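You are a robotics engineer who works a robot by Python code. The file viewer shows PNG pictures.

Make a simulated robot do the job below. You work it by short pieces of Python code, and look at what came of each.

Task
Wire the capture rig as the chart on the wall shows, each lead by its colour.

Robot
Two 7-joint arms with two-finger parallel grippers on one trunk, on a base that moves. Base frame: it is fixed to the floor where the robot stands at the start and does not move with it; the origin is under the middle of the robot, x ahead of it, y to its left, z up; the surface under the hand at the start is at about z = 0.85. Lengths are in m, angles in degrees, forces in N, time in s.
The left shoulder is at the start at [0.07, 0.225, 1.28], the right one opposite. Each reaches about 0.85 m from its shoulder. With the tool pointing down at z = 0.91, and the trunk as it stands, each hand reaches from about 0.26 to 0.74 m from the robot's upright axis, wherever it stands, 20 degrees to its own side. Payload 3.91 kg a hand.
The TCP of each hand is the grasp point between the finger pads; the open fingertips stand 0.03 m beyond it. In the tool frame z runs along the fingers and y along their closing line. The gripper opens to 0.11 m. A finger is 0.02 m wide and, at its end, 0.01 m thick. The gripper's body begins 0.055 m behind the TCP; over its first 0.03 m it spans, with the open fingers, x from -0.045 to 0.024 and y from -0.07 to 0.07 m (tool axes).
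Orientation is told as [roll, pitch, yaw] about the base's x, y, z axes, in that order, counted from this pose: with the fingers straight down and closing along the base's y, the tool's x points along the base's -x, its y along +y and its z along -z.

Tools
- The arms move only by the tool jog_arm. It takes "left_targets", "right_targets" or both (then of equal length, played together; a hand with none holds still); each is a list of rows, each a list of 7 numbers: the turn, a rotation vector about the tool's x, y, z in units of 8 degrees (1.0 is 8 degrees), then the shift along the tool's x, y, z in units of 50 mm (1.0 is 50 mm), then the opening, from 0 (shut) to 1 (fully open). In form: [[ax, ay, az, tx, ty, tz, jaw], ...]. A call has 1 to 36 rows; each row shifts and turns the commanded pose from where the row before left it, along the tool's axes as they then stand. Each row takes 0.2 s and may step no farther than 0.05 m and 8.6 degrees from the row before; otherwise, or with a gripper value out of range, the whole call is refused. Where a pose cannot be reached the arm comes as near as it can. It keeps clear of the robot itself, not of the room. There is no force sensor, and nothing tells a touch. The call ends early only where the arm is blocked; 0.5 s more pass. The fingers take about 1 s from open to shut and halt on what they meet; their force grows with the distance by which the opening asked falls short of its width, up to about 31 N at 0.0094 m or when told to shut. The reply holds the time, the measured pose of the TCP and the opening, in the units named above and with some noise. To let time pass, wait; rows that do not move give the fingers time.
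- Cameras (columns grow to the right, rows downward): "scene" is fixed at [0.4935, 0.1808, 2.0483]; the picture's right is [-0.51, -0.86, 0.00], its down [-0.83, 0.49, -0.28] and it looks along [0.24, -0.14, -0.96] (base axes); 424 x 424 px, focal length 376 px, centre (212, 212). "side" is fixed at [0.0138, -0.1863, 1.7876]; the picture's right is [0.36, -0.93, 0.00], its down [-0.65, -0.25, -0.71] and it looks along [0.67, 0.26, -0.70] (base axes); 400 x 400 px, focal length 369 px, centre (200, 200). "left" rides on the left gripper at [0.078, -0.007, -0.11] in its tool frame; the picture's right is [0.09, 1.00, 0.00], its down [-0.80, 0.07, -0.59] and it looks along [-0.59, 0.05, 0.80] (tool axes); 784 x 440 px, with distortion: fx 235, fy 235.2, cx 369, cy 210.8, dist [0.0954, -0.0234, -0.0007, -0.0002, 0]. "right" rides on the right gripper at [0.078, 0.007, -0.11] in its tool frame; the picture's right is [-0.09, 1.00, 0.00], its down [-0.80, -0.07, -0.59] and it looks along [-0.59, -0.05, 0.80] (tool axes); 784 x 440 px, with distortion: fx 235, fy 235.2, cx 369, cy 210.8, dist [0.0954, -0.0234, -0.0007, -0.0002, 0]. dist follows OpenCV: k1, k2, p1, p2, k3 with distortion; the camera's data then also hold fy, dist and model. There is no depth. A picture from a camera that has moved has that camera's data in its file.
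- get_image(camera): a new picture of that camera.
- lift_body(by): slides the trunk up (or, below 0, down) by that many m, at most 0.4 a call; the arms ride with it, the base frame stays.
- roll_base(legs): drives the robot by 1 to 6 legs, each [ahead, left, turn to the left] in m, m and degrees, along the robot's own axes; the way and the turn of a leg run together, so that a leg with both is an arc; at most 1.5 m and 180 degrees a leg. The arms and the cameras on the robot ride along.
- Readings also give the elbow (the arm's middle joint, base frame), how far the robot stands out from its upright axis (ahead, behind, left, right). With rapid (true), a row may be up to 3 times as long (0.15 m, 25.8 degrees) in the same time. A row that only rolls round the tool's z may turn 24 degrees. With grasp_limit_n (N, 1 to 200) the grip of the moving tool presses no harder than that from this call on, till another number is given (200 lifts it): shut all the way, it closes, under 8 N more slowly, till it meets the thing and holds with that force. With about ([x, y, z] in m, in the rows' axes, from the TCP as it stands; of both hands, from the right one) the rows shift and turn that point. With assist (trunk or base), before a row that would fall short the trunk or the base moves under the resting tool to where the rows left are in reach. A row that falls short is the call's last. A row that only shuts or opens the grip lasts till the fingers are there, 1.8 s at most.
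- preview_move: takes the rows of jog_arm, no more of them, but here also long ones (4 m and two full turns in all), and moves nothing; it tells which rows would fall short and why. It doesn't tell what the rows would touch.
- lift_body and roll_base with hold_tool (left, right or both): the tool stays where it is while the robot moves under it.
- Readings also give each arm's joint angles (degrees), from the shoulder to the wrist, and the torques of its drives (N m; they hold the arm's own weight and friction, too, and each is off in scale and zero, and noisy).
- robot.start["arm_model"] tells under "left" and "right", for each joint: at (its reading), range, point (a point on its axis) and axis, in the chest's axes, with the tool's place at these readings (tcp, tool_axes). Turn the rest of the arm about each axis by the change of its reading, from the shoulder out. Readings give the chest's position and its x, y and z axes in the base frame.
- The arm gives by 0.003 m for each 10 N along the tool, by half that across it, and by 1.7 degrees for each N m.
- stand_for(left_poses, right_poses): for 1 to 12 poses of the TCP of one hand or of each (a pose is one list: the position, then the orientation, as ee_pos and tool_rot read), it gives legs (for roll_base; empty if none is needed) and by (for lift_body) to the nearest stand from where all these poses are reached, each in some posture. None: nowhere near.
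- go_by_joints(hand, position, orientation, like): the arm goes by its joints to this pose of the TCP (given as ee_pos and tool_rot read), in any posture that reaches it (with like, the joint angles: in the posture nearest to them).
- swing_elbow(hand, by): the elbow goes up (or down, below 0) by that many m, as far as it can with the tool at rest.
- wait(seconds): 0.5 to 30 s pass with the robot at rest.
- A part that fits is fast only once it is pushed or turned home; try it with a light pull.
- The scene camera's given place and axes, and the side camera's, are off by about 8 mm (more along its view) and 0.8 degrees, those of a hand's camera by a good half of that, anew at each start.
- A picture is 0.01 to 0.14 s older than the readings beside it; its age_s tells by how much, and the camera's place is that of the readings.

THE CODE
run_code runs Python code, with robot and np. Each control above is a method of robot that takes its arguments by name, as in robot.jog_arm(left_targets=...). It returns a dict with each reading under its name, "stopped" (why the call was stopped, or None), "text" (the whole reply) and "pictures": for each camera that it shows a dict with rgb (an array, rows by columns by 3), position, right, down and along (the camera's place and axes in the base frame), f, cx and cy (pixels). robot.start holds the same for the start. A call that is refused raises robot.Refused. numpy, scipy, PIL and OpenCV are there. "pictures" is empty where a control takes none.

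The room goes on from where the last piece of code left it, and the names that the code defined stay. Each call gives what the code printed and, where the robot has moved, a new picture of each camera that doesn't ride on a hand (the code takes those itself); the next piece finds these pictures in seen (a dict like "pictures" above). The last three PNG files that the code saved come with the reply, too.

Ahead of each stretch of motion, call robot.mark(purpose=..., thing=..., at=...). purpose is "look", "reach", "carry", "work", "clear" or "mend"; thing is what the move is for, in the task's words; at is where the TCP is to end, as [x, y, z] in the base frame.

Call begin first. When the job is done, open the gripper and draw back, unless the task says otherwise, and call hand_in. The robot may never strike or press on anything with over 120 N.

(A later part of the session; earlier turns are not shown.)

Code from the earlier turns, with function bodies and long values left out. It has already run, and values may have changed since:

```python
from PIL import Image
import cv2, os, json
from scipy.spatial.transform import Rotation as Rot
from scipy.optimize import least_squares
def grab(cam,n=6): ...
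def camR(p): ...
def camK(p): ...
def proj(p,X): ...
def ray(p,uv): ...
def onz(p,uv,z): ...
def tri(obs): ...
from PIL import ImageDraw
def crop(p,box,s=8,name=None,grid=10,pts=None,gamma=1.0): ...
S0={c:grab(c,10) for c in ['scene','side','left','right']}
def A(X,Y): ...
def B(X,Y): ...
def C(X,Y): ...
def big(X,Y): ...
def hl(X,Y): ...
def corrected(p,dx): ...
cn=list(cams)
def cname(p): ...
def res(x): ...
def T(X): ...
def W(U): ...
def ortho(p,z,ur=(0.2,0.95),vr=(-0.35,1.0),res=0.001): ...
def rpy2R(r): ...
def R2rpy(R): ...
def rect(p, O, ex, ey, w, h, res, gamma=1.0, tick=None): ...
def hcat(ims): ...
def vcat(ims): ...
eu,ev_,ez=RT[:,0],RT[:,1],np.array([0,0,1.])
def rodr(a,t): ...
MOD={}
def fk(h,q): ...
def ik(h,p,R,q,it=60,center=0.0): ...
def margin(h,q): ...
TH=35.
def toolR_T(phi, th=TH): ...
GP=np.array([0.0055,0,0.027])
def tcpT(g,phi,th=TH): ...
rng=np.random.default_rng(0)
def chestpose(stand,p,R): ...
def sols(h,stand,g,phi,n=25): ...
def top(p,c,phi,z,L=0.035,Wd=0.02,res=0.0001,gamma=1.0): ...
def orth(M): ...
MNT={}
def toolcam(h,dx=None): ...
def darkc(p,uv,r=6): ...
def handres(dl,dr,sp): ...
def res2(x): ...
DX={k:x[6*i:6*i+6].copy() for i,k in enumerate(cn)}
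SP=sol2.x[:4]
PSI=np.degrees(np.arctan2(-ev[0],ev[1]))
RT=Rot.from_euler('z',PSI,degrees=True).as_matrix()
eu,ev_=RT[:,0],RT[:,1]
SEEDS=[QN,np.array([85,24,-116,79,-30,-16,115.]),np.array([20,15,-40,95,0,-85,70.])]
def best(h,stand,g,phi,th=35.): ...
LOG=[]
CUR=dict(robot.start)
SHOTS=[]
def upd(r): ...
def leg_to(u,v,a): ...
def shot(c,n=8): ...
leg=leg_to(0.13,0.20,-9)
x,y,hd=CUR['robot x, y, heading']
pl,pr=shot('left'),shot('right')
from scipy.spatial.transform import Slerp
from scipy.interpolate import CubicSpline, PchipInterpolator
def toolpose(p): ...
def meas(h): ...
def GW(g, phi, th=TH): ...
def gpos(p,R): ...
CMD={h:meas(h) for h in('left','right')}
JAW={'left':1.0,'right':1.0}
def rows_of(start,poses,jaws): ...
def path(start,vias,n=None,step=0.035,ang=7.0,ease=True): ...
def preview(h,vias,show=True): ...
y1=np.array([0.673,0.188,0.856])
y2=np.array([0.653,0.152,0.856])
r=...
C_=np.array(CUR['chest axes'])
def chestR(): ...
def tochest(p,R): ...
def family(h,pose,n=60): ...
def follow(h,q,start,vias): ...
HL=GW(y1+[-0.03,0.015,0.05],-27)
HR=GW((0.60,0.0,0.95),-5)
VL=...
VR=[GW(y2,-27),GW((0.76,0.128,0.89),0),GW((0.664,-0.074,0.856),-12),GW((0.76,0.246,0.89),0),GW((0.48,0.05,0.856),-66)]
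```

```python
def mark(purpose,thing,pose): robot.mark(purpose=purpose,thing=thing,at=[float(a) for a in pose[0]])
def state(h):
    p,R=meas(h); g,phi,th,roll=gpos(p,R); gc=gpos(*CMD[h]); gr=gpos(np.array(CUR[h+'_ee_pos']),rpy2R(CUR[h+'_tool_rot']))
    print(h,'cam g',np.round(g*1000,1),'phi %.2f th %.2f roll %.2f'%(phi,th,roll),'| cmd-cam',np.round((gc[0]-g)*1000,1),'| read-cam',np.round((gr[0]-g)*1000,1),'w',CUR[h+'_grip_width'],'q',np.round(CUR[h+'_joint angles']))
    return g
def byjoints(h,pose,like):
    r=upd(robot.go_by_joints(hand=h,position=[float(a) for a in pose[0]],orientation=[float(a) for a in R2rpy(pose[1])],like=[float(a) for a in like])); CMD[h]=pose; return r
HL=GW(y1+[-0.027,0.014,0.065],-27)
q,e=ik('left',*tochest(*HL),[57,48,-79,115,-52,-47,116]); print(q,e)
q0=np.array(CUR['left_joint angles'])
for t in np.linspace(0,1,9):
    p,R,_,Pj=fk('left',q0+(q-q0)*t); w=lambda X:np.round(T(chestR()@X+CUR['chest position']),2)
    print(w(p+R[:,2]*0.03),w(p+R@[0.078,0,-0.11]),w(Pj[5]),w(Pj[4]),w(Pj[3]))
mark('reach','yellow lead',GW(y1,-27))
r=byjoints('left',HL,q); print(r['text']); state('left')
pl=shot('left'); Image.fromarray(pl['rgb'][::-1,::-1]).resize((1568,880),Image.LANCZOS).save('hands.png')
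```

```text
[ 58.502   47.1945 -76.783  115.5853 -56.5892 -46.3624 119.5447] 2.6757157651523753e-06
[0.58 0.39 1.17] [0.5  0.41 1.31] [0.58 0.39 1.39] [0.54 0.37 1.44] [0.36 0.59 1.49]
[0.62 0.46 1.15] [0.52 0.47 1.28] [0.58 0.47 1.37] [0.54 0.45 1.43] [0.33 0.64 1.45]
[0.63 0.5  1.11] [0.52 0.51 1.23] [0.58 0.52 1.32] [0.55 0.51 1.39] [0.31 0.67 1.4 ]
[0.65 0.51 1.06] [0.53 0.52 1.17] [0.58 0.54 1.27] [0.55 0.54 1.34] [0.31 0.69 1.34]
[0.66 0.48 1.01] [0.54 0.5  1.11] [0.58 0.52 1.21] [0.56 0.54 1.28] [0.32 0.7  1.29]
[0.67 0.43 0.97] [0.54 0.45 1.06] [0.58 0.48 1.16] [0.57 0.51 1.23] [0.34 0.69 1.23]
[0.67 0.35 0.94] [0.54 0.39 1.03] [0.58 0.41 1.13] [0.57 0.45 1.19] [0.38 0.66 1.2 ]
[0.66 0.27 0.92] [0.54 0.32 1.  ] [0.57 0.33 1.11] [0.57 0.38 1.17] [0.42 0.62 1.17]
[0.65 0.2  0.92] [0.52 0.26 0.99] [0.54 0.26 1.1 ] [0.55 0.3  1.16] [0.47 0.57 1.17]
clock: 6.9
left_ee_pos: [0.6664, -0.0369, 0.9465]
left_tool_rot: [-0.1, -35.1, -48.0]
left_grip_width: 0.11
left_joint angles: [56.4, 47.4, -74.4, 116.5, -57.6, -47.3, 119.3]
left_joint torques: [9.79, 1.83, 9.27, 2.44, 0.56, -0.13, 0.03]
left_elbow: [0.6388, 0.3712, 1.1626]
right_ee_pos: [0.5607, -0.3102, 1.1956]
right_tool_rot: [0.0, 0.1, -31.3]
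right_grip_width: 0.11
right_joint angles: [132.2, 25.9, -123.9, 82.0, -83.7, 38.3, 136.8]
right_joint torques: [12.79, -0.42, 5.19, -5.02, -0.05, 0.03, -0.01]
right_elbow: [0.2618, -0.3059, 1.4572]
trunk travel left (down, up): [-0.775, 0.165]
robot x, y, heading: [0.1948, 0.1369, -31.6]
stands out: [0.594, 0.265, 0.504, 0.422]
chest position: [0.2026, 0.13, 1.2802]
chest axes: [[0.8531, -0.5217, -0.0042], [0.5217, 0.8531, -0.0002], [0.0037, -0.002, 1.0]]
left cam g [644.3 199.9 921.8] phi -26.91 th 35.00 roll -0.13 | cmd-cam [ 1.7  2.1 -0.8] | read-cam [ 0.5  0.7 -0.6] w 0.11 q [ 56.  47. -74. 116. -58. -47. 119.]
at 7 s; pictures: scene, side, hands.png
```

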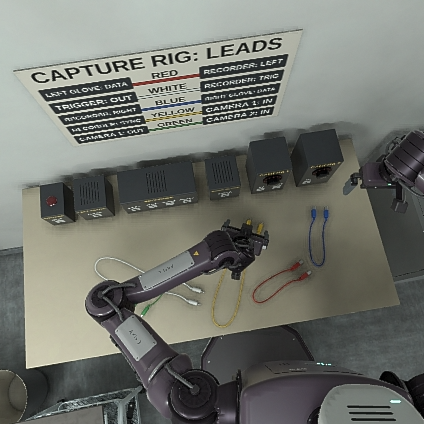

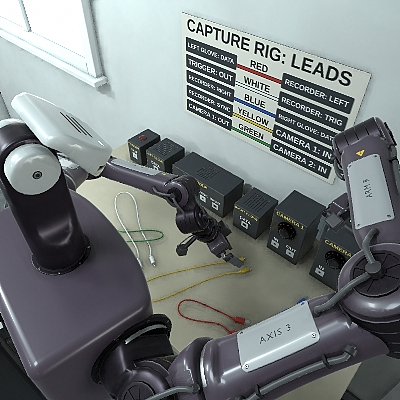

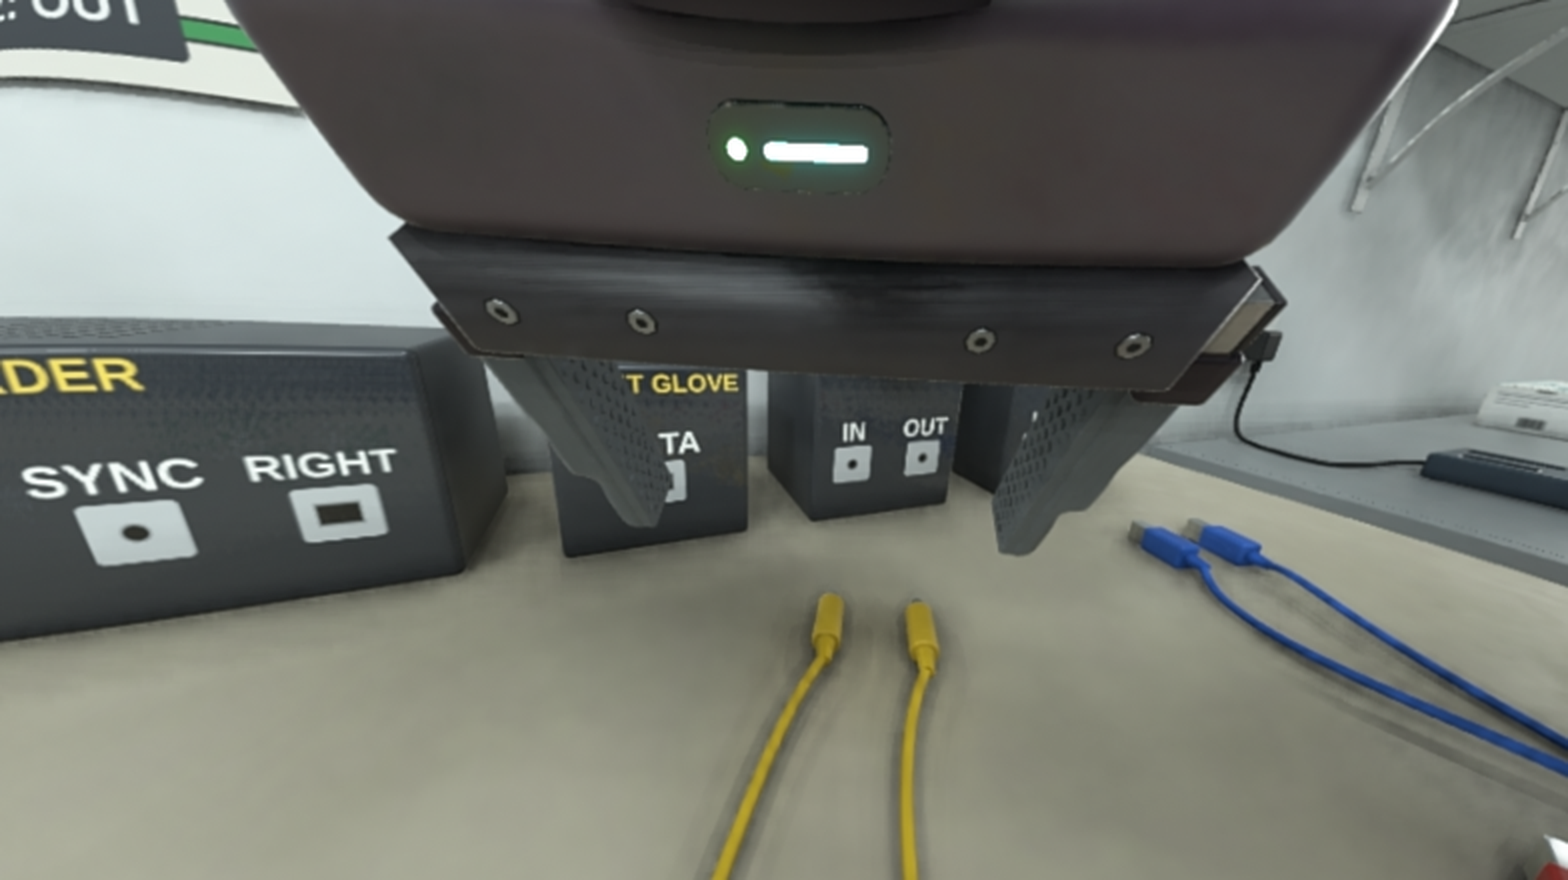

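```python
from scipy.ndimage import map_coordinates, gaussian_filter
SOCK={'TRIGGER':0.783,'LG':0.664,'LEFT':0.540,'TRIG':0.4835,'SYNC':0.427,'RIGHT':0.3705,'RG':0.246,'C1IN':0.128,'C1OUT':0.074,'C2IN':-0.0273}
UP,ZS,HS=0.7795,0.8885,0.013
def cc(p):
    q=corrected(p,DX[p['cam']])
    if 'fix' in p: q=corrected(q,p['fix'])
    return q
def normpts(p,uv):
    K,d=camK(p); return cv2.undistortPointsIter(np.array(uv,float).reshape(-1,1,2),K,d,None,None,(3,50,1e-9)).reshape(-1,2)
def edge_search(img,pts,nrm,rng_,sign):
    ts=np.arange(-rng_,rng_+.01,0.1); out=[];st=[]
    for a,n in zip(pts,nrm):
        xy=a+ts[:,None]*n; v=map_coordinates(img,[xy[:,1],xy[:,0]],order=3,mode='nearest',prefilter=False)
        g=np.gradient(v,0.1); g=np.abs(g) if sign==0 else g*sign; k=int(np.argmax(g))
        lo=k
        while lo>0 and g[lo-1]>0.5*g[k]: lo-=1
        hi=k
        while hi<len(g)-1 and g[hi+1]>0.5*g[k]: hi+=1
        w=g[lo:hi+1]-0.5*g[k]; t=(ts[lo:hi+1]*w).sum()/max(w.sum(),1e-9)
        out.append(a+t*n); st.append(g[k] if 2<k<len(g)-3 else 0)
    return np.array(out),np.array(st)
def plate(p,name,r0=2.5):
    q=cc(p); g=p['f32'].mean(2); c=np.array([UP,SOCK[name],ZS])
    cor=proj(q,W([c+[0,a*HS,b*HS] for a,b in[(-1,-1),(1,-1),(1,1),(-1,1)]]))
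    if ((W(c)-q['position'])@q['along']<0.05) or cor.min()<3 or cor[:,0].max()>g.shape[1]-4 or cor[:,1].max()>g.shape[0]-4: return None
    if np.abs(((W(c)-q['position'])@camR(q))[:2]/((W(c)-q['position'])@q['along'])).max()>1.7: return None
    side=min(np.linalg.norm(cor[i]-cor[(i+1)%4]) for i in range(4))
    bestc=None   # coarse: shift of the predicted ring that is brightest
    ring=proj(q,W([c+[0,a*HS,b*HS] for a in np.linspace(-.75,.75,5) for b in np.linspace(-.75,.75,5) if max(abs(a),abs(b))>.7]))
    out_=proj(q,W([c+[0,a*HS,b*HS] for a in np.linspace(-1.25,1.25,7) for b in np.linspace(-1.25,1.25,7) if max(abs(a),abs(b))>1.2]))
    for dx in np.arange(-5,5.1,.5):
        for dy in np.arange(-5,5.1,.5):
            s=map_coordinates(g,(ring+[dx,dy]).T[::-1],order=1).mean()-map_coordinates(g,(out_+[dx,dy]).T[::-1],order=1).mean()
            if bestc is None or s>bestc[0]: bestc=(s,dx,dy)
    if bestc[0]<45: return None
    cor=cor+bestc[1:]; rms=0
    for it in range(2):
        lines=[];rms=0;mins=99
        for i in range(4):
            a,b=cor[i],cor[(i+1)%4]; d=(b-a)/np.linalg.norm(b-a); n=np.array([d[1],-d[0]]); n*=np.sign(n@(a-cor.mean(0)))
            pts=a+np.linspace(.2,.8,9)[:,None]*(b-a); e,st=edge_search(g,pts,[n]*9,min(r0,max(1.4,side*0.22)),-1); mins=min(mins,st.min())
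            m=e.mean(0); 
            dd=np.linalg.svd(e-m)[2][0]; nn=np.array([dd[1],-dd[0]]); lines.append((nn,nn@m)); rms=max(rms,np.abs((e-m)@nn).max())
        cor=np.array([np.linalg.solve(np.array([lines[i-1][0],lines[i][0]]),[lines[i-1][1],lines[i][1]]) for i in range(4)])
    if mins<12 or rms>0.4: return None
    n=np.c_[normpts(q,cor),np.ones(4)]; x=np.cross(np.cross(n[0],n[2]),np.cross(n[1],n[3])); x/=x[2]
    K,d=camK(q); ctr=cv2.projectPoints(x.reshape(1,1,3),np.zeros(3),np.zeros(3),K,d)[0].ravel()
    return dict(c=ctr,cor=cor,side=side)
def onu(q,uv,u):
    v=T(ray(q,uv)); o=T(q['position']); return o+v*((u-o[0])/v[:,0])[:,None]
def plates(p,show=True,skip=()):
    p['pl']={}
    for k in SOCK:
        if k in skip: continue
        f=plate(p,k)
        if f is None: continue
        X=onu(cc(p),f['c'],UP)[0]; Cn=onu(cc(p),f['cor'],UP); w_=(Cn[1,1]+Cn[2,1]-Cn[0,1]-Cn[3,1])/2; h_=(Cn[2,2]+Cn[3,2]-Cn[0,2]-Cn[1,2])/2
        ok=abs(w_-2*HS)<0.004 and abs(h_-2*HS)<0.005
        if ok: p['pl'][k]=f
        if show: print(p['id'],p['cam'],k,np.round(f['c'],2),'v %.1f z %.1f  size %.1f x %.1f'%(X[1]*1e3,X[2]*1e3,w_*1e3,h_*1e3),'px %.0f'%f['side'],'' if ok else 'rejected')
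for p in SHOTS:
    if p['cam'] in('left','right'): plates(p)
def flipcrop(p,c,w,h,s,pts=None,gamma=1.0):
    im=crop(p,(c[0]-w,c[1]-h,c[0]+w,c[1]+h),s,None,0,pts,gamma); return im.rotate(180)
hcat([flipcrop(pl,(345,125),45,40,11),flipcrop(pl,(190,168),45,40,8)]).save('a.png')
flipcrop(pl,(660,185),100,40,8).save('b.png')
```

```text
2 left C1IN [167.02 244.55] v 125.9 z 888.5  size 24.3 x 24.1 px 11 
2 left C1OUT [139.03 237.3 ] v 73.4 z 888.1  size 26.6 x 23.5 px 12 
2 left C2IN [ 79.71 222.04] v -27.6 z 888.0  size 26.7 x 23.7 px 14 
3 right RG [444.52 218.06] v 245.4 z 888.0  size 27.2 x 25.1 px 8 
3 right C1IN [394.07 206.03] v 127.7 z 887.5  size 26.3 x 24.4 px 7 
3 right C1OUT [370.36 200.39] v 74.6 z 887.5  size 26.4 x 24.3 px 7 
3 right C2IN [322.64 188.86] v -27.0 z 887.1  size 26.6 x 23.7 px 7 
4 left TRIGGER [583.1  180.67] v 778.3 z 893.4  size 26.6 x 23.5 px 12 
4 left LG [514.45 186.21] v 659.9 z 892.7  size 26.6 x 24.1 px 9 
4 left TRIG [420.46 193.99] v 479.8 z 892.9  size 26.3 x 23.7 px 7 
4 left SYNC [393.59 195.98] v 424.9 z 892.3  size 26.2 x 23.5 px 7 
4 left RIGHT [366.91 197.92] v 369.2 z 891.7  size 26.2 x 24.5 px 7 
4 left RG [307.72 202.37] v 243.7 z 891.4  size 26.5 x 24.3 px 7 
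4 left C2IN [177.3  211.82] v -28.0 z 891.2  size 27.2 x 23.4 px 11 
5 right SYNC [746.75  77.92] v 430.1 z 884.9  size 27.4 x 24.3 px 20 
5 right RIGHT [702.    88.91] v 374.2 z 885.2  size 27.7 x 24.7 px 18 
5 right RG [599.6  114.99] v 246.5 z 885.0  size 27.1 x 24.7 px 13 
5 right C1IN [515.43 136.8 ] v 127.4 z 884.7  size 27.0 x 24.4 px 9 
5 right C2IN [422.8  160.45] v -29.5 z 884.2  size 26.8 x 24.1 px 6 
6 left SYNC [714.81 173.06] v 423.5 z 888.5  size 26.3 x 24.3 px 33 
6 left RIGHT [613.06 182.86] v 367.5 z 888.6  size 26.2 x 24.4 px 28 
6 left C1IN [357.38 207.53] v 123.3 z 889.7  size 26.6 x 24.4 px 18 
6 left C1OUT [322.18 210.67] v 68.8 z 889.7  size 26.7 x 24.5 px 16
at 7 s; pictures: a.png, b.png
```

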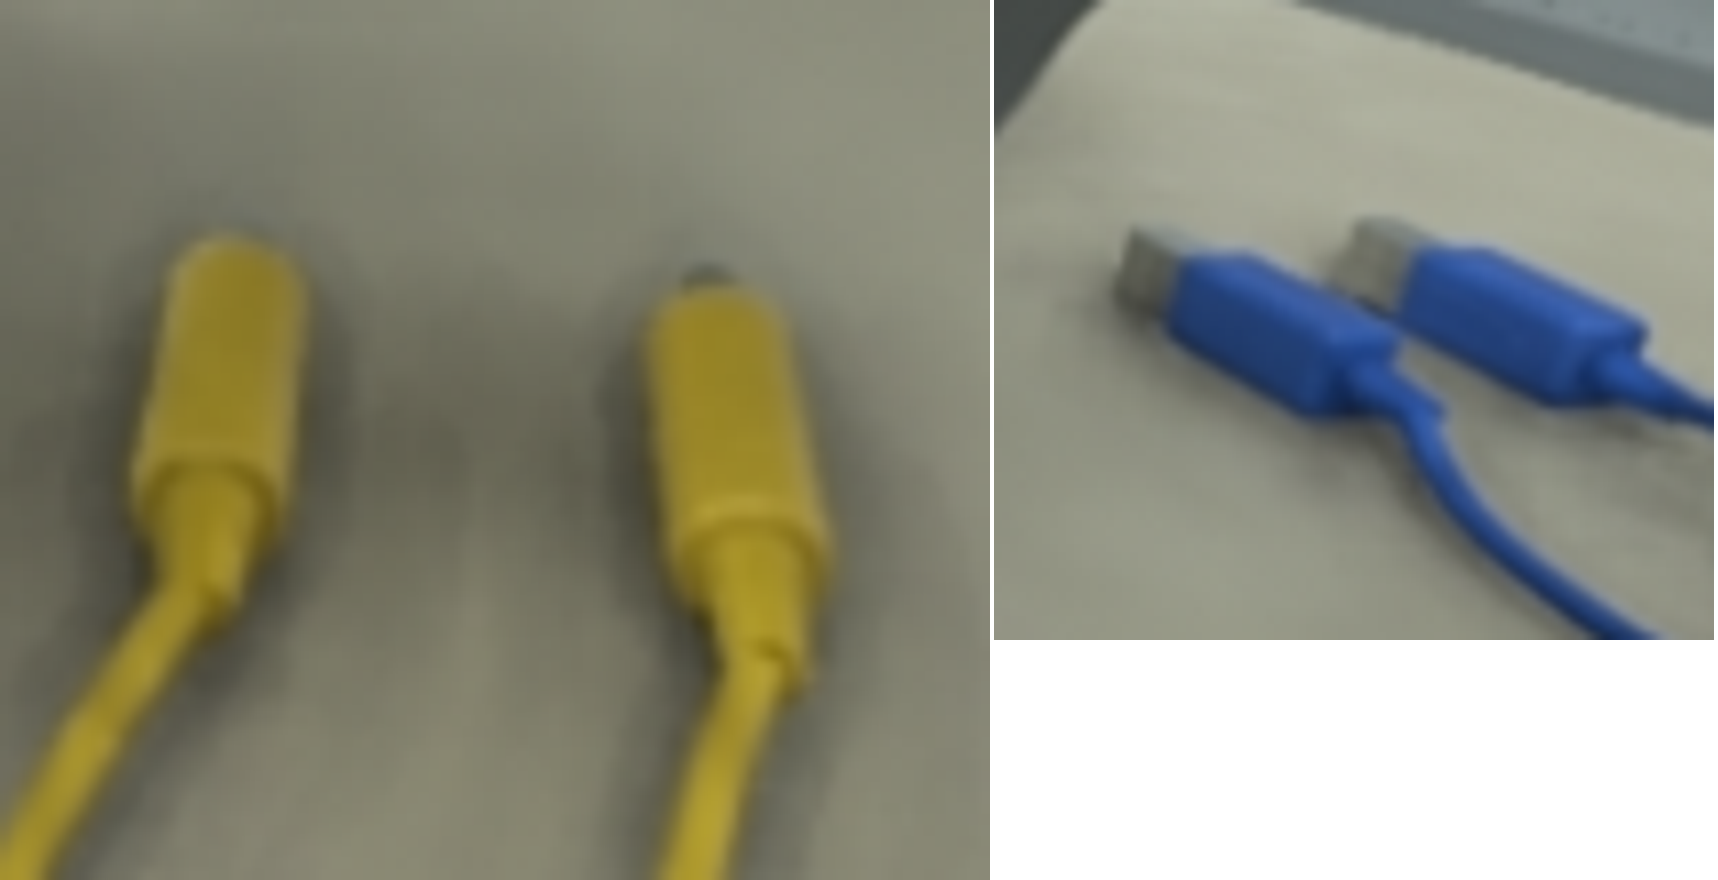

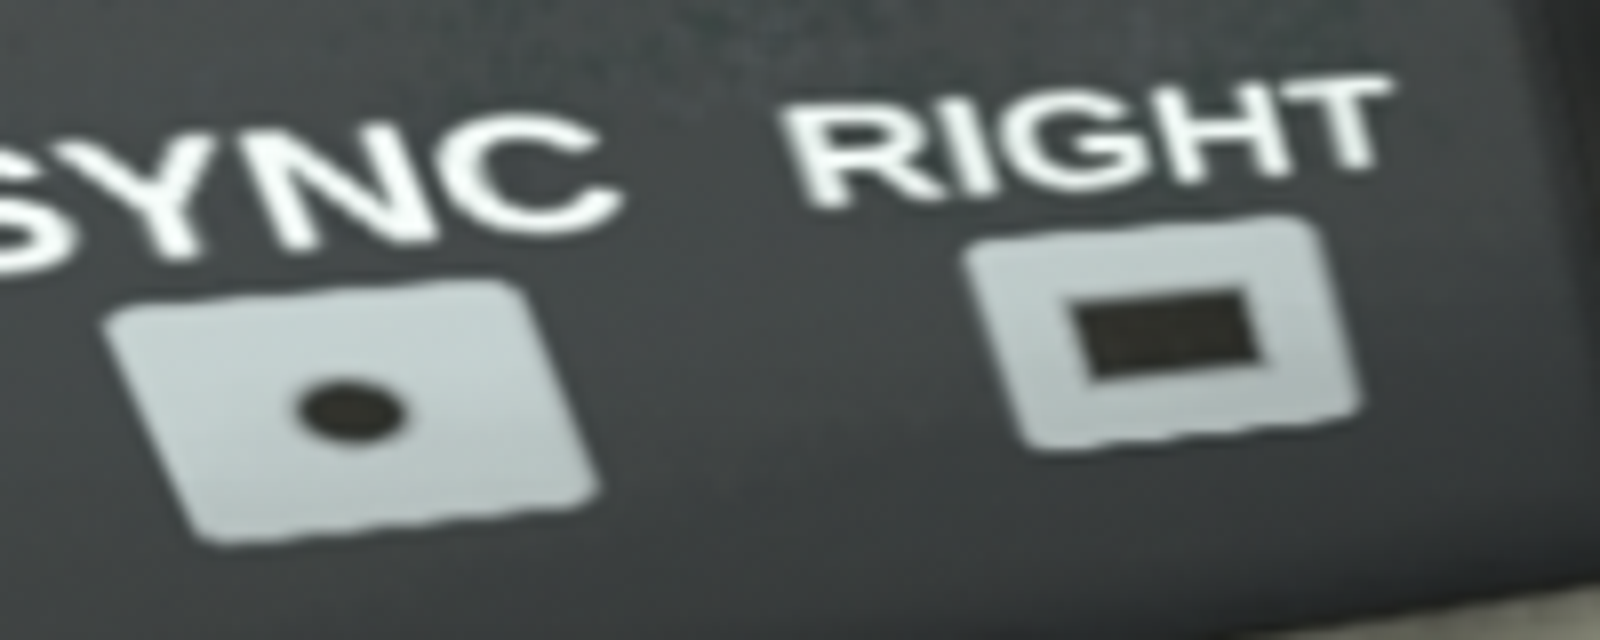

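```python
HSV,HSZ=0.013,0.012
def BA(shots,verbose=True,sp=0.0008,sr=0.001):
    global DX,SOCK,UP,ZS,PSI,RT,eu,ev_,SP
    sh=[p for p in shots if p['cam'] in('left','right') and p.get('pl')]; names=list(SOCK)
    x0=np.r_[DX['left'],DX['right'],SP,UP,ZS,PSI,[SOCK[k] for k in names],np.zeros(6*len(sh))]; s0=np.array([SOCK[k] for k in names])
    def f(x):
        d={'left':x[:6],'right':x[6:12]}; up,zs,psi=x[16:19]; sv=dict(zip(names,x[19:29])); Rz=Rot.from_euler('z',psi,degrees=True).as_matrix()
        r=handres(x[:6],x[6:12],x[12:16])+list(x[:12]/([.005]*3+[.007]*3+[.005]*3+[.007]*3))+list((x[19:29]-s0)/0.02)
        for i,p in enumerate(sh):
            e=x[29+6*i:35+6*i]; q=corrected(corrected(p,d[p['cam']]),e); r+=list(e/([sp]*3+[sr]*3))
            ks=list(p['pl']); uv=proj(q,np.array([[up,sv[k],zs] for k in ks])@Rz.T)
            r+=list(((uv-np.array([p['pl'][k]['c'] for k in ks]))/0.15).ravel())
        return np.array(r)
    s=least_squares(f,x0,loss='soft_l1',x_scale=0.001); x=s.x
    DX['left'],DX['right'],SP=x[:6].copy(),x[6:12].copy(),x[12:16].copy(); UP,ZS,PSI=x[16:19]; SOCK=dict(zip(names,x[19:29]))
    RT=Rot.from_euler('z',PSI,degrees=True).as_matrix(); eu,ev_=RT[:,0],RT[:,1]
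    for i,p in enumerate(sh): p['fix']=x[29+6*i:35+6*i].copy()
    if verbose:
        print('cost',round(s.cost,1),'n',len(s.fun),'UP %.4f ZS %.4f PSI %.3f'%(UP,ZS,PSI),{k:round(v*1e3,1) for k,v in SOCK.items()})
        print(DX['left'],DX['right']); print(np.round(s.fun[:33],1))
        for p in sh[-12:]: print(p['id'],p['cam'],np.round(T(camR(p)@p['fix'][:3])*1e3,1),np.round(np.degrees(p['fix'][3:]),2))
    return s
s=BA(SHOTS,sp=0.0015)
q6=cc(SHOTS[6])
a=rect(q6,W([UP,SOCK['RIGHT'],ZS]),-ev_,ez,(-0.02,0.02),(-0.02,0.02),0.00008,tick=0.002); b=rect(q6,W([UP,SOCK['SYNC'],ZS]),-ev_,ez,(-0.02,0.02),(-0.02,0.02),0.00008,tick=0.002)
c=rect(q6,W([UP,SOCK['C1OUT'],ZS]),-ev_,ez,(-0.02,0.02),(-0.02,0.02),0.00008,tick=0.002)
hcat([a,b,c]).save('a.png')
def around(p,X,w,h,s,pts=None,gamma=1.0):
    q=cc(p); c=proj(q,W(X))[0]; return crop(p,(c[0]-w,c[1]-h,c[0]+w,c[1]+h),s,None,5,None if pts is None else proj(q,W(pts)),gamma)
vcat([hcat([around(SHOTS[i],[0.675,-0.055,0.857],32,24,12,gamma=0.8) for i in ii]) for ii in[(6,5),(4,2)]]).save('b.png')
vcat([hcat([around(SHOTS[i],[0.50,0.052,0.857],38,34,10,gamma=0.8) for i in ii]) for ii in[(4,2),(3,1)]]).save('c.png')
```

```text
cost 22.2 n 131 UP 0.7765 ZS 0.8891 PSI -21.312 {'TRIGGER': np.float64(782.1), 'LG': np.float64(662.6), 'LEFT': np.float64(540.0), 'TRIG': np.float64(481.6), 'SYNC': np.float64(426.4), 'RIGHT': np.float64(370.7), 'RG': np.float64(245.0), 'C1IN': np.float64(127.7), 'C1OUT': np.float64(74.6), 'C2IN': np.float64(-26.4)}
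[-0.0006 -0.0011  0.0008 -0.0004 -0.0015  0.0026] [-0.0019  0.0042  0.0105 -0.0062 -0.008   0.0008]
[ 0.1 -1.   0.4  0.7  1.  -1.5 -0.5  1.7  0.7 -0.1 -1.1 -0.3 -0.7  0.   0.2  0.5  1.  -0.4  0.4  0.7  0.3 -1.  -0.6  1.8 -1.   0.7  0.5 -0.1  0.2 -0.3 -0.3
 -0.3 -0.4]
2 left [-0.1  0.3  2.7] [-0.02 -0.02 -0.01]
3 right [-0.4 -1.6  0.4] [ 0.01 -0.01  0.  ]
4 left [-0.2 -1.1 -0.5] [ 0.   -0.01 -0.03]
5 right [ 1.7  0.9 -2.8] [0.   0.   0.01]
6 left [ 0.   1.2 -0.1] [0.01 0.01 0.02]
at 7 s; pictures: a.png, b.png, c.png
```

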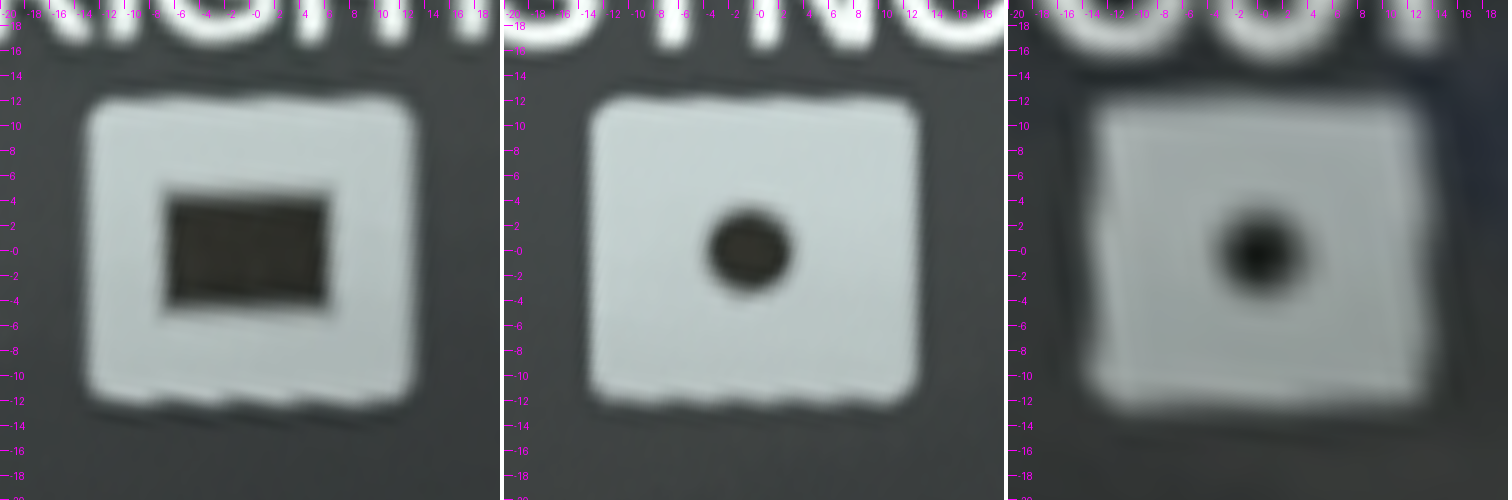

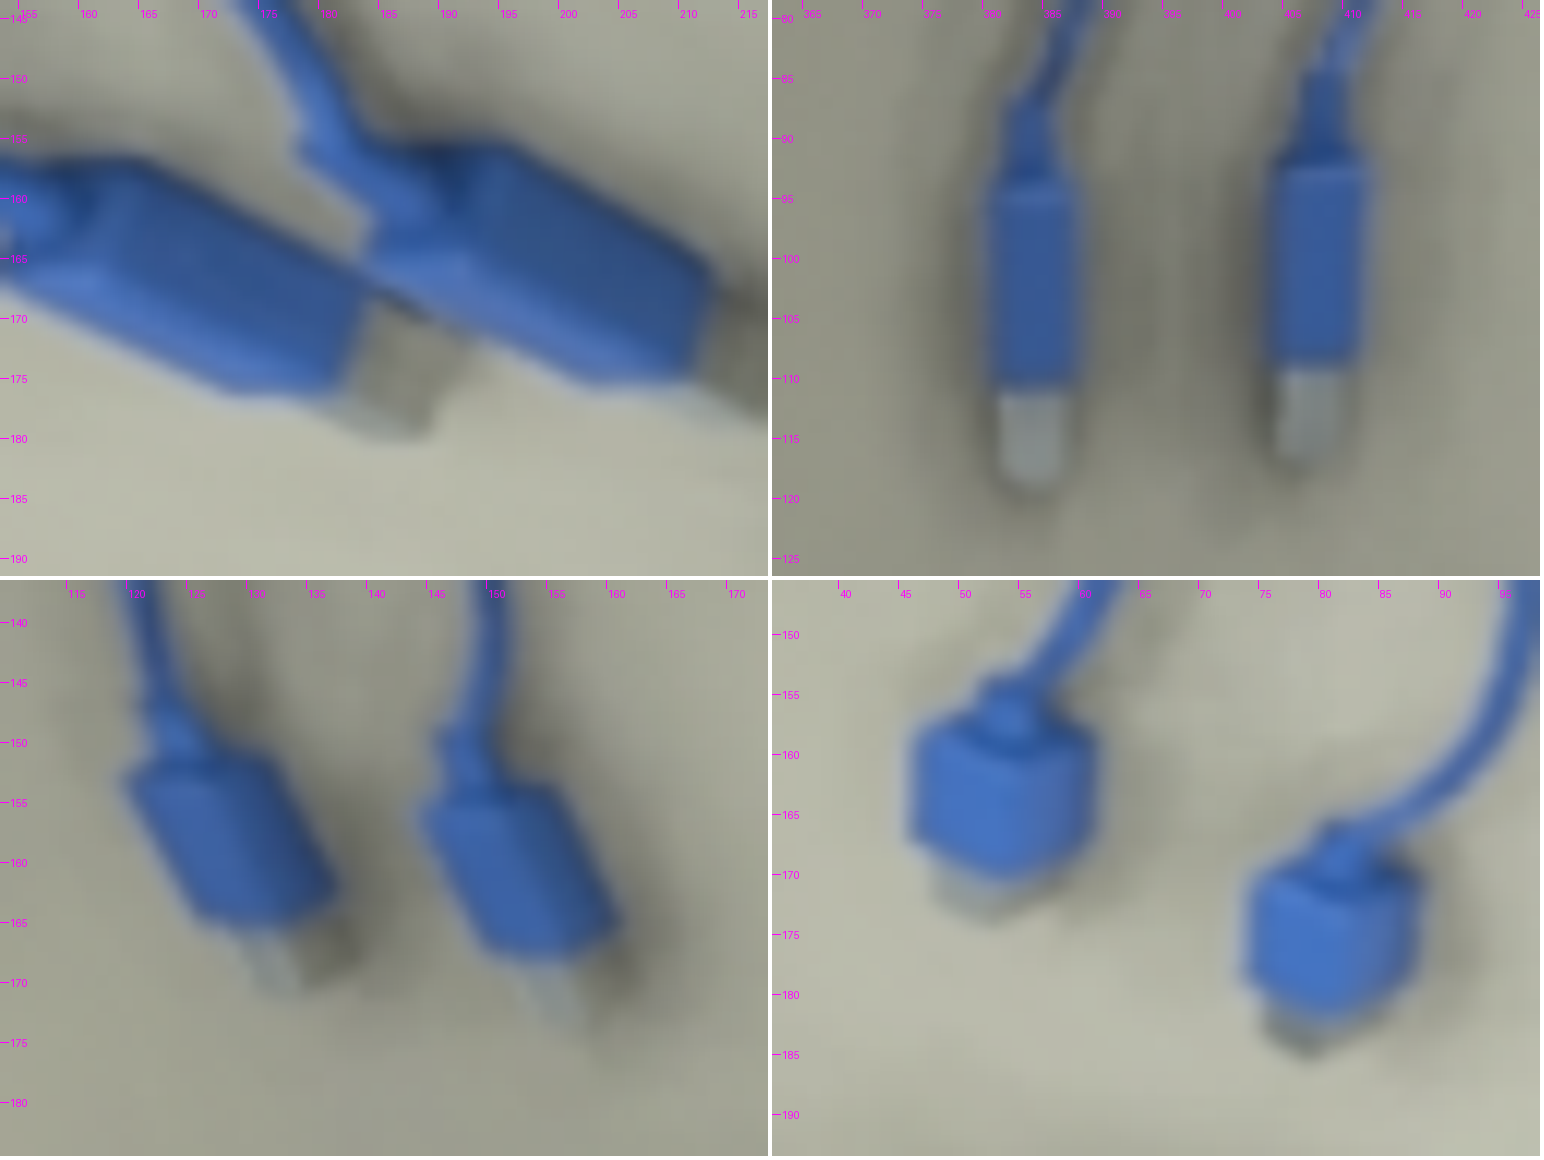

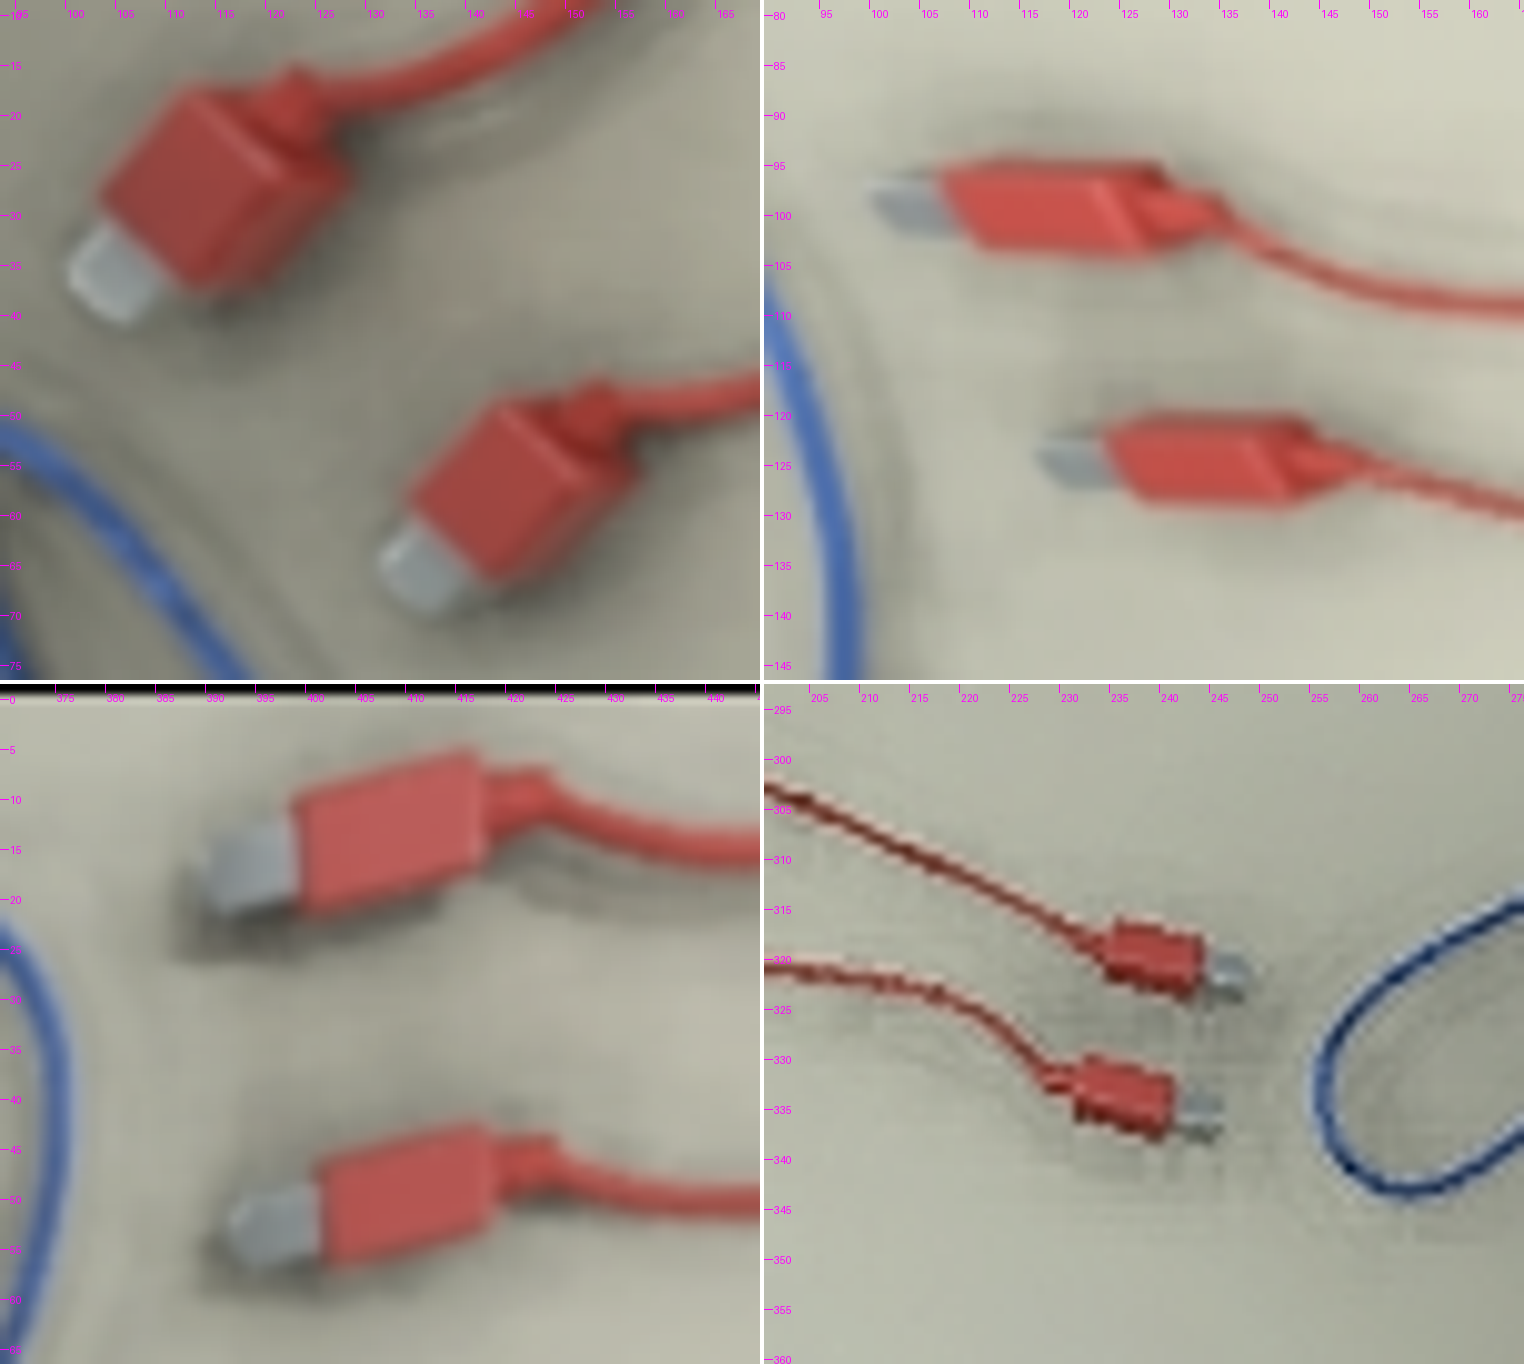

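```python
from scipy.spatial import ConvexHull
def frameP(phi,pitch=0,roll=0): return Rot.from_euler('ZYX',[phi,-pitch,roll],degrees=True).as_matrix()
def boxv(x0,x1,w,h,r=0.0012):
    o=[]
    for sx,x in((-1,x0),(1,x1)):
        for sy in(-1,1):
            for sz in(-1,1):
                c=np.array([x-sx*r,sy*(w/2-r),sz*(h/2-r)])
                for d in[(1,0,0),(0,1,0),(0,0,1),(.707,.707,0),(.707,0,.707),(0,.707,.707),(.577,.577,.577)]: o.append(c+r*np.array(d)*[sx,sy,sz])
    return np.array(o)
def cylv(x0,x1,r0,r1=None,e=0.0008):
    r1=r0 if r1 is None else r1; a=np.linspace(0,2*np.pi,32,endpoint=False); o=[]
    for x,r in((x0,r0-e),(x0+.3*e,r0-.3*e),(x0+e,r0),(x1-e,r1),(x1-.3*e,r1-.3*e),(x1,r1-e)): o.append(np.c_[np.full(32,x),r*np.cos(a),r*np.sin(a)])
    return np.vstack(o)
def chan(p,col):
    f=p['f32']; R_,G_,B_=f[...,0],f[...,1],f[...,2]
    return {'blue':B_-R_,'red':R_-G_,'yellow':(R_+G_)/2-B_,'green':G_-R_,'white':B_*1.0}[col]
def hull(uv): return uv[ConvexHull(uv).vertices]
def sdist(H,pts):
    a=H; b=np.roll(H,-1,0); d=b-a; L=np.linalg.norm(d,axis=1); k=L>1e-6; a,d,L=a[k],d[k],L[k]
    n=np.c_[d[:,1],-d[:,0]]/L[:,None]; n*=np.sign(((a-H.mean(0))*n).sum(1))[:,None]
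    return (np.einsum('pkc,kc->pk',pts[:,None,:]-a[None],n)).max(1)
def samples(H,step=0.7):
    b=np.roll(H,-1,0); L=np.linalg.norm(b-H,axis=1); s=np.r_[0,np.cumsum(L)]; Hc=np.vstack([H,H[:1]])
    f=lambda t:np.c_[np.interp(t%s[-1],s,Hc[:,0]),np.interp(t%s[-1],s,Hc[:,1])]
    t=np.arange(0,s[-1],step); P=f(t); d=f(t+.6)-f(t-.6); n=np.c_[d[:,1],-d[:,0]]; n/=np.linalg.norm(n,axis=1,keepdims=True)
    n*=np.sign(((P-H.mean(0))*n).sum(1))[:,None]; return P,n
def fitsil(shots,col,model,x0,prior,iters=(3,2,1.5,1.2),show=None,minst=6,s=10,occ=None):
    # model(x,p)-> (body vertices, [masking vertex sets]) in world; prior(x)-> residuals
    x=np.array(x0,float); Q=[p.get('q_',None) or cc(p) for p in shots]
    for rg in iters:
        E=[]
        for p,q in zip(shots,Q):
            V,M=model(x,p); H=hull(proj(q,V)); P,n=samples(H); ok=np.ones(len(P),bool)
            for m in M+(occ(p) if occ else []): ok&=sdist(hull(proj(q,m)),P)>1.2
            e,st=edge_search(chan(p,col),P[ok],n[ok],rg,-1) if ok.any() else (np.zeros((0,2)),np.zeros(0)); E.append(e[st>minst])
        f=lambda x:np.concatenate([sdist(hull(proj(q,model(x,p)[0])),e)/0.35 for p,q,e in zip(shots,Q,E) if len(e)]+[np.array(prior(x),float)])
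        so=least_squares(f,x,loss='soft_l1',x_scale=np.where(np.abs(x)>1.5,1,0.001),diff_step=None); x=so.x
    if show:
        ims=[]
        for p,q,e in zip(shots,Q,E):
            V,M=model(x,p); H=hull(proj(q,V)); c=H.mean(0); w=max(16,int(np.ptp(H,axis=0).max()*0.5+10)); x0_,y0_=int(round(c[0]-w)),int(round(c[1]-w))
            k=max(3,int(380/(2*w))) if len(shots)>1 else int(700/(2*w)); im=crop(p,(x0_,y0_,x0_+2*w,y0_+2*w),k,None,0,None,0.8); d=ImageDraw.Draw(im)
            tf=lambda H:[((u-x0_+.5)*k,(v-y0_+.5)*k) for u,v in H]
            d.polygon(tf(H),outline=(0,255,255))
            for m in M: d.polygon(tf(hull(proj(q,m))),outline=(255,0,255))
            for u,v in tf(e): d.ellipse([u-1,v-1,u+1,v+1],fill=(255,255,255))
            ims.append(im.rotate(180))
        return x,so,hcat(ims)
    return x,so,None
def place(V,c,phi,pitch=0,roll=0): return W(V@frameP(phi,pitch,roll).T+c)
def flatmodel(x,p):
    c=x[:3]+(p.get('off',0)); return place(boxv(-x[4]/2,x[4]/2,x[5],x[6]),c,x[3]),[place(cylv(-x[4]/2-0.013,-x[4]/2,0.0035,0.004),c,x[3])]
out=[]
for nm,col,c,phi,ids in[('b1','blue',(0.675,-0.035,0.857),-12,(6,5,4,3)),('r1','red',(0.515,0.061,0.857),-64,(4,2,3))]:
    x,so,im=fitsil([SHOTS[i] for i in ids],col,flatmodel,[*c,phi,0.025,0.013,0.013],lambda x:[0],show=True); print(nm,np.round(x[:3]*1e3,1),x[3],np.round(x[4:]*1e3,2),so.cost,len(so.fun)); out.append(im)
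def roundmodel(x,p):
    c=x[:3]; return place(cylv(-x[4]/2,x[4]/2,x[5]/2),c,x[3]),[place(cylv(-x[4]/2-0.013,-x[4]/2,0.0035,0.0042),c,x[3])]
for nm,col,c,phi,ids in[('y1','yellow',(0.676,0.184,0.856),-27,(6,5,4,3))]:
    x,so,im=fitsil([SHOTS[i] for i in ids],col,roundmodel,[*c,phi,0.025,0.012],lambda x:[0],show=True); print(nm,np.round(x[:3]*1e3,1),x[3],np.round(x[4:]*1e3,2),so.cost,len(so.fun)); out.append(im)
vcat(out).save('a.png')
```

```text
b1 [676.1 -34.  857.4] -11.316388410887251 [24.63 11.92 13.98] 9.608809614215717 264
r1 [517.   61.8 858.1] -63.42322494617885 [24.21 11.9  13.23] 11.485690412806097 202
y1 [675.6 185.2 855.9] -28.041938247308245 [26.03 10.99] 13.322549207816039 256
at 7 s; pictures: a.png
```

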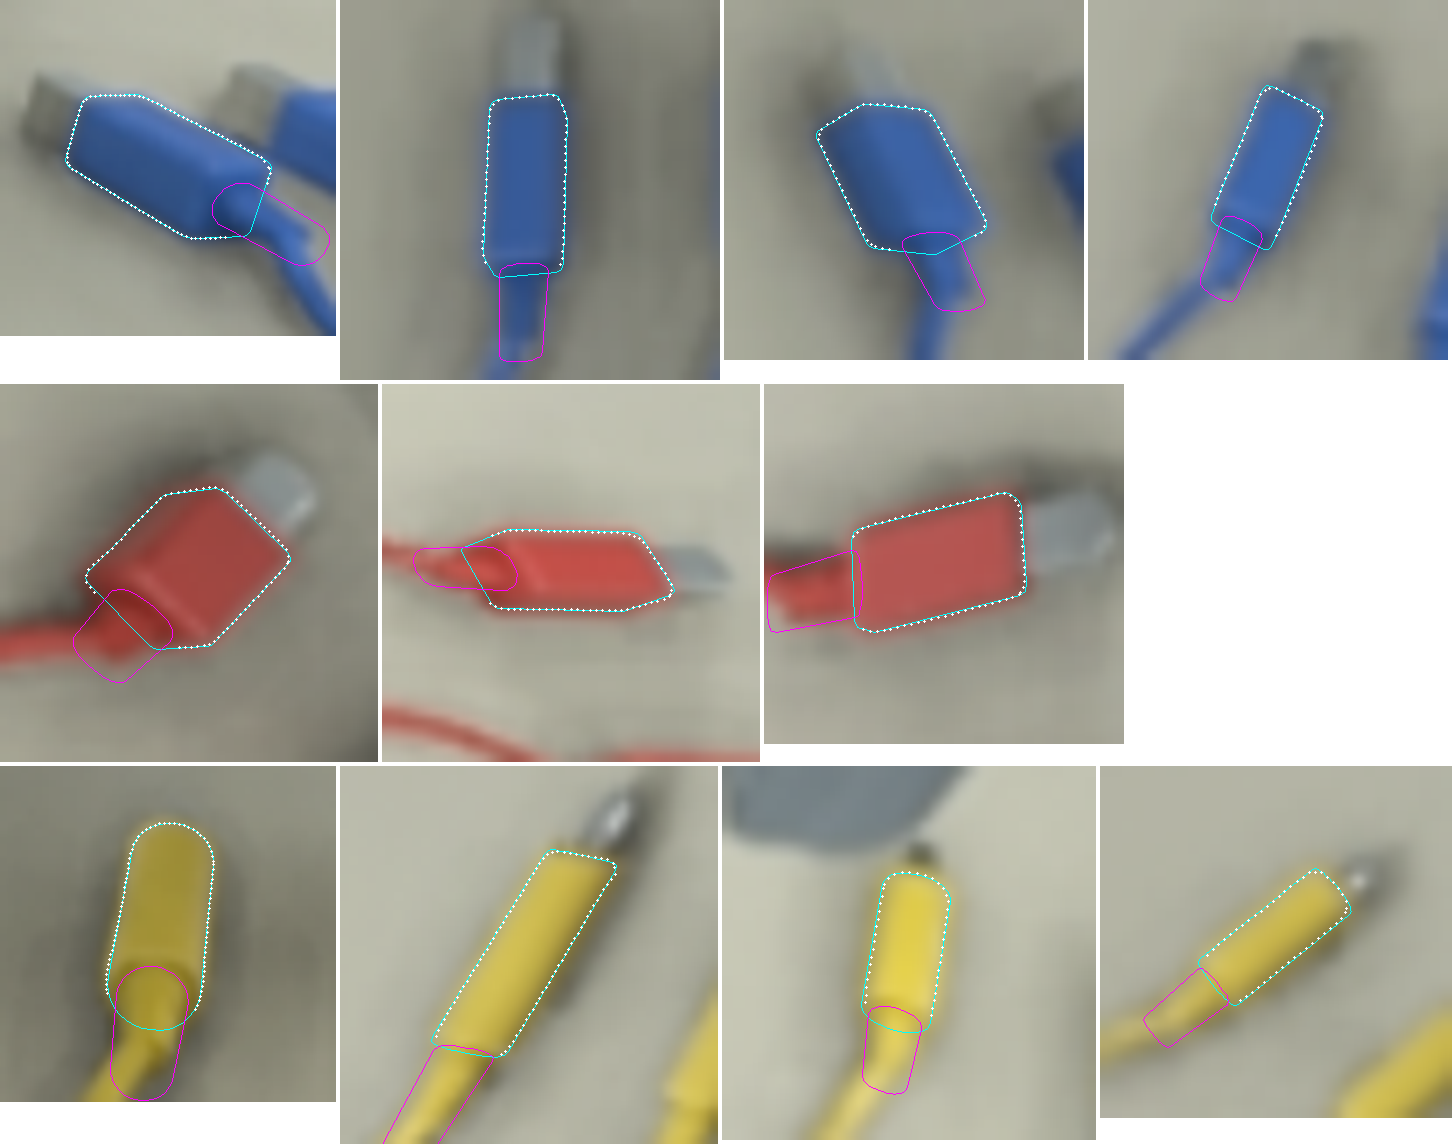

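```python
def jog(moves,jaws=None,n=None,step=0.035,ang=7.0,ease=True,tail=0,**kw):
    # moves: {hand:[via poses]}, jaws: {hand: value or function of (row,rows)}
    jaws=jaws or {}; P={h:path(CMD[h],v,n,step,ang,ease) for h,v in moves.items()}
    m=max(len(v) for v in P.values()); P={h:(v if len(v)==m else path(CMD[h],moves[h],m,step,ang,ease)) for h,v in P.items()}
    assert len({len(v) for v in P.values()})==1
    args={}
    for h,v in P.items():
        v=v+[v[-1]]*tail; j=jaws.get(h,JAW[h]); js=[j(i,len(v)) if callable(j) else j for i in range(len(v))]
        args[h+'_targets']=rows_of(CMD[h],v,js); JAW[h]=js[-1]
    pv=robot.preview_move(**args)
    if 'fall short:' in pv['text'] and not all(str(pv.get(h+' hand would fall short','')).lower().startswith('no') for h in P):
        for h in P: JAW[h]=JAW0[h]
        raise RuntimeError(pv['text'])
    r=upd(robot.jog_arm(**args,**kw))
    for h,v in P.items(): CMD[h]=v[-1]; JAW0[h]=JAW[h]
    return r
JAW0=dict(JAW)
def grip(h,j,**kw):
    r=upd(robot.jog_arm(**{h+'_targets':[[0,0,0,0,0,0,float(j)]]},**kw)); JAW[h]=JAW0[h]=j; return r
def dirv(phi): return np.array([np.cos(np.radians(phi)),np.sin(np.radians(phi)),0])
def armoff(p): return -T(camR(corrected(p,DX[p['cam']]))@p['fix'][:3])   # add to a table point to get the arm's own coordinates
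x,so,im=fitsil([SHOTS[6]],'yellow',roundmodel,[0.6756,0.1852,0.8559,-28,0.026,0.011],lambda x:[(x[2]-0.8558)/0.0003,(x[4]-0.026)/0.0003],show=True); print(x,armoff(SHOTS[6]))
g=x[:3]-0.005*dirv(x[3])+armoff(SHOTS[6]); g[2]=0.8563; PHI=x[3]
CMD['left']=meas('left'); G=GW(g,PHI)
print(robot.preview_move(left_targets=rows_of(CMD['left'],[G],[0.26])))
```

```text
[  0.6757   0.1852   0.8558 -28.1392   0.0259   0.0113] [-0.     -0.0012  0.0001]
{'stopped': None, 'text': 'every row is in reach', 'every row is in reach': '', 'pictures': {}}
at 7 s; pictures: scene, side
```

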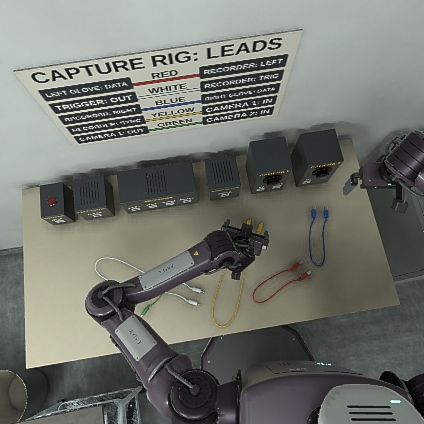

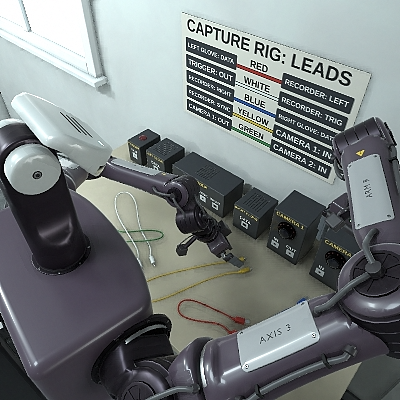

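```python
def view(p,name='hands.png'): Image.fromarray(p['rgb'][::-1,::-1]).resize((1568,880),Image.LANCZOS).save(name)
g[2]=0.8566; G=GW(g,PHI)
mark('reach','yellow lead',G)
r=jog({'left':[GW(g+[-0.004,0.002,0.022],PHI),G]},{'left':0.26},n=8); state('left'); print(CUR['left_joint torques'],CUR['clock'])
pl=shot('left'); plates(pl); view(pl)
hcat([flipcrop(pl,(365,180),55,45,9),around(pl,[0.675,-0.055,0.857],45,30,9,gamma=0.8).rotate(180)]).save('a.png')
```

```text
left cam g [671.6 186.6 856.3] phi -28.08 th 35.02 roll -0.01 | cmd-cam [-0.4 -0.2  0.3] | read-cam [ 0.6  2.6 -1.3] w 0.0286 q [ 54.  43. -82. 104. -39. -45. 103.]
[10.0, 1.31, 8.49, 2.87, 0.7, 0.07, 0.05] 8.8
at 9 s; pictures: scene, side, hands.png, a.png
```

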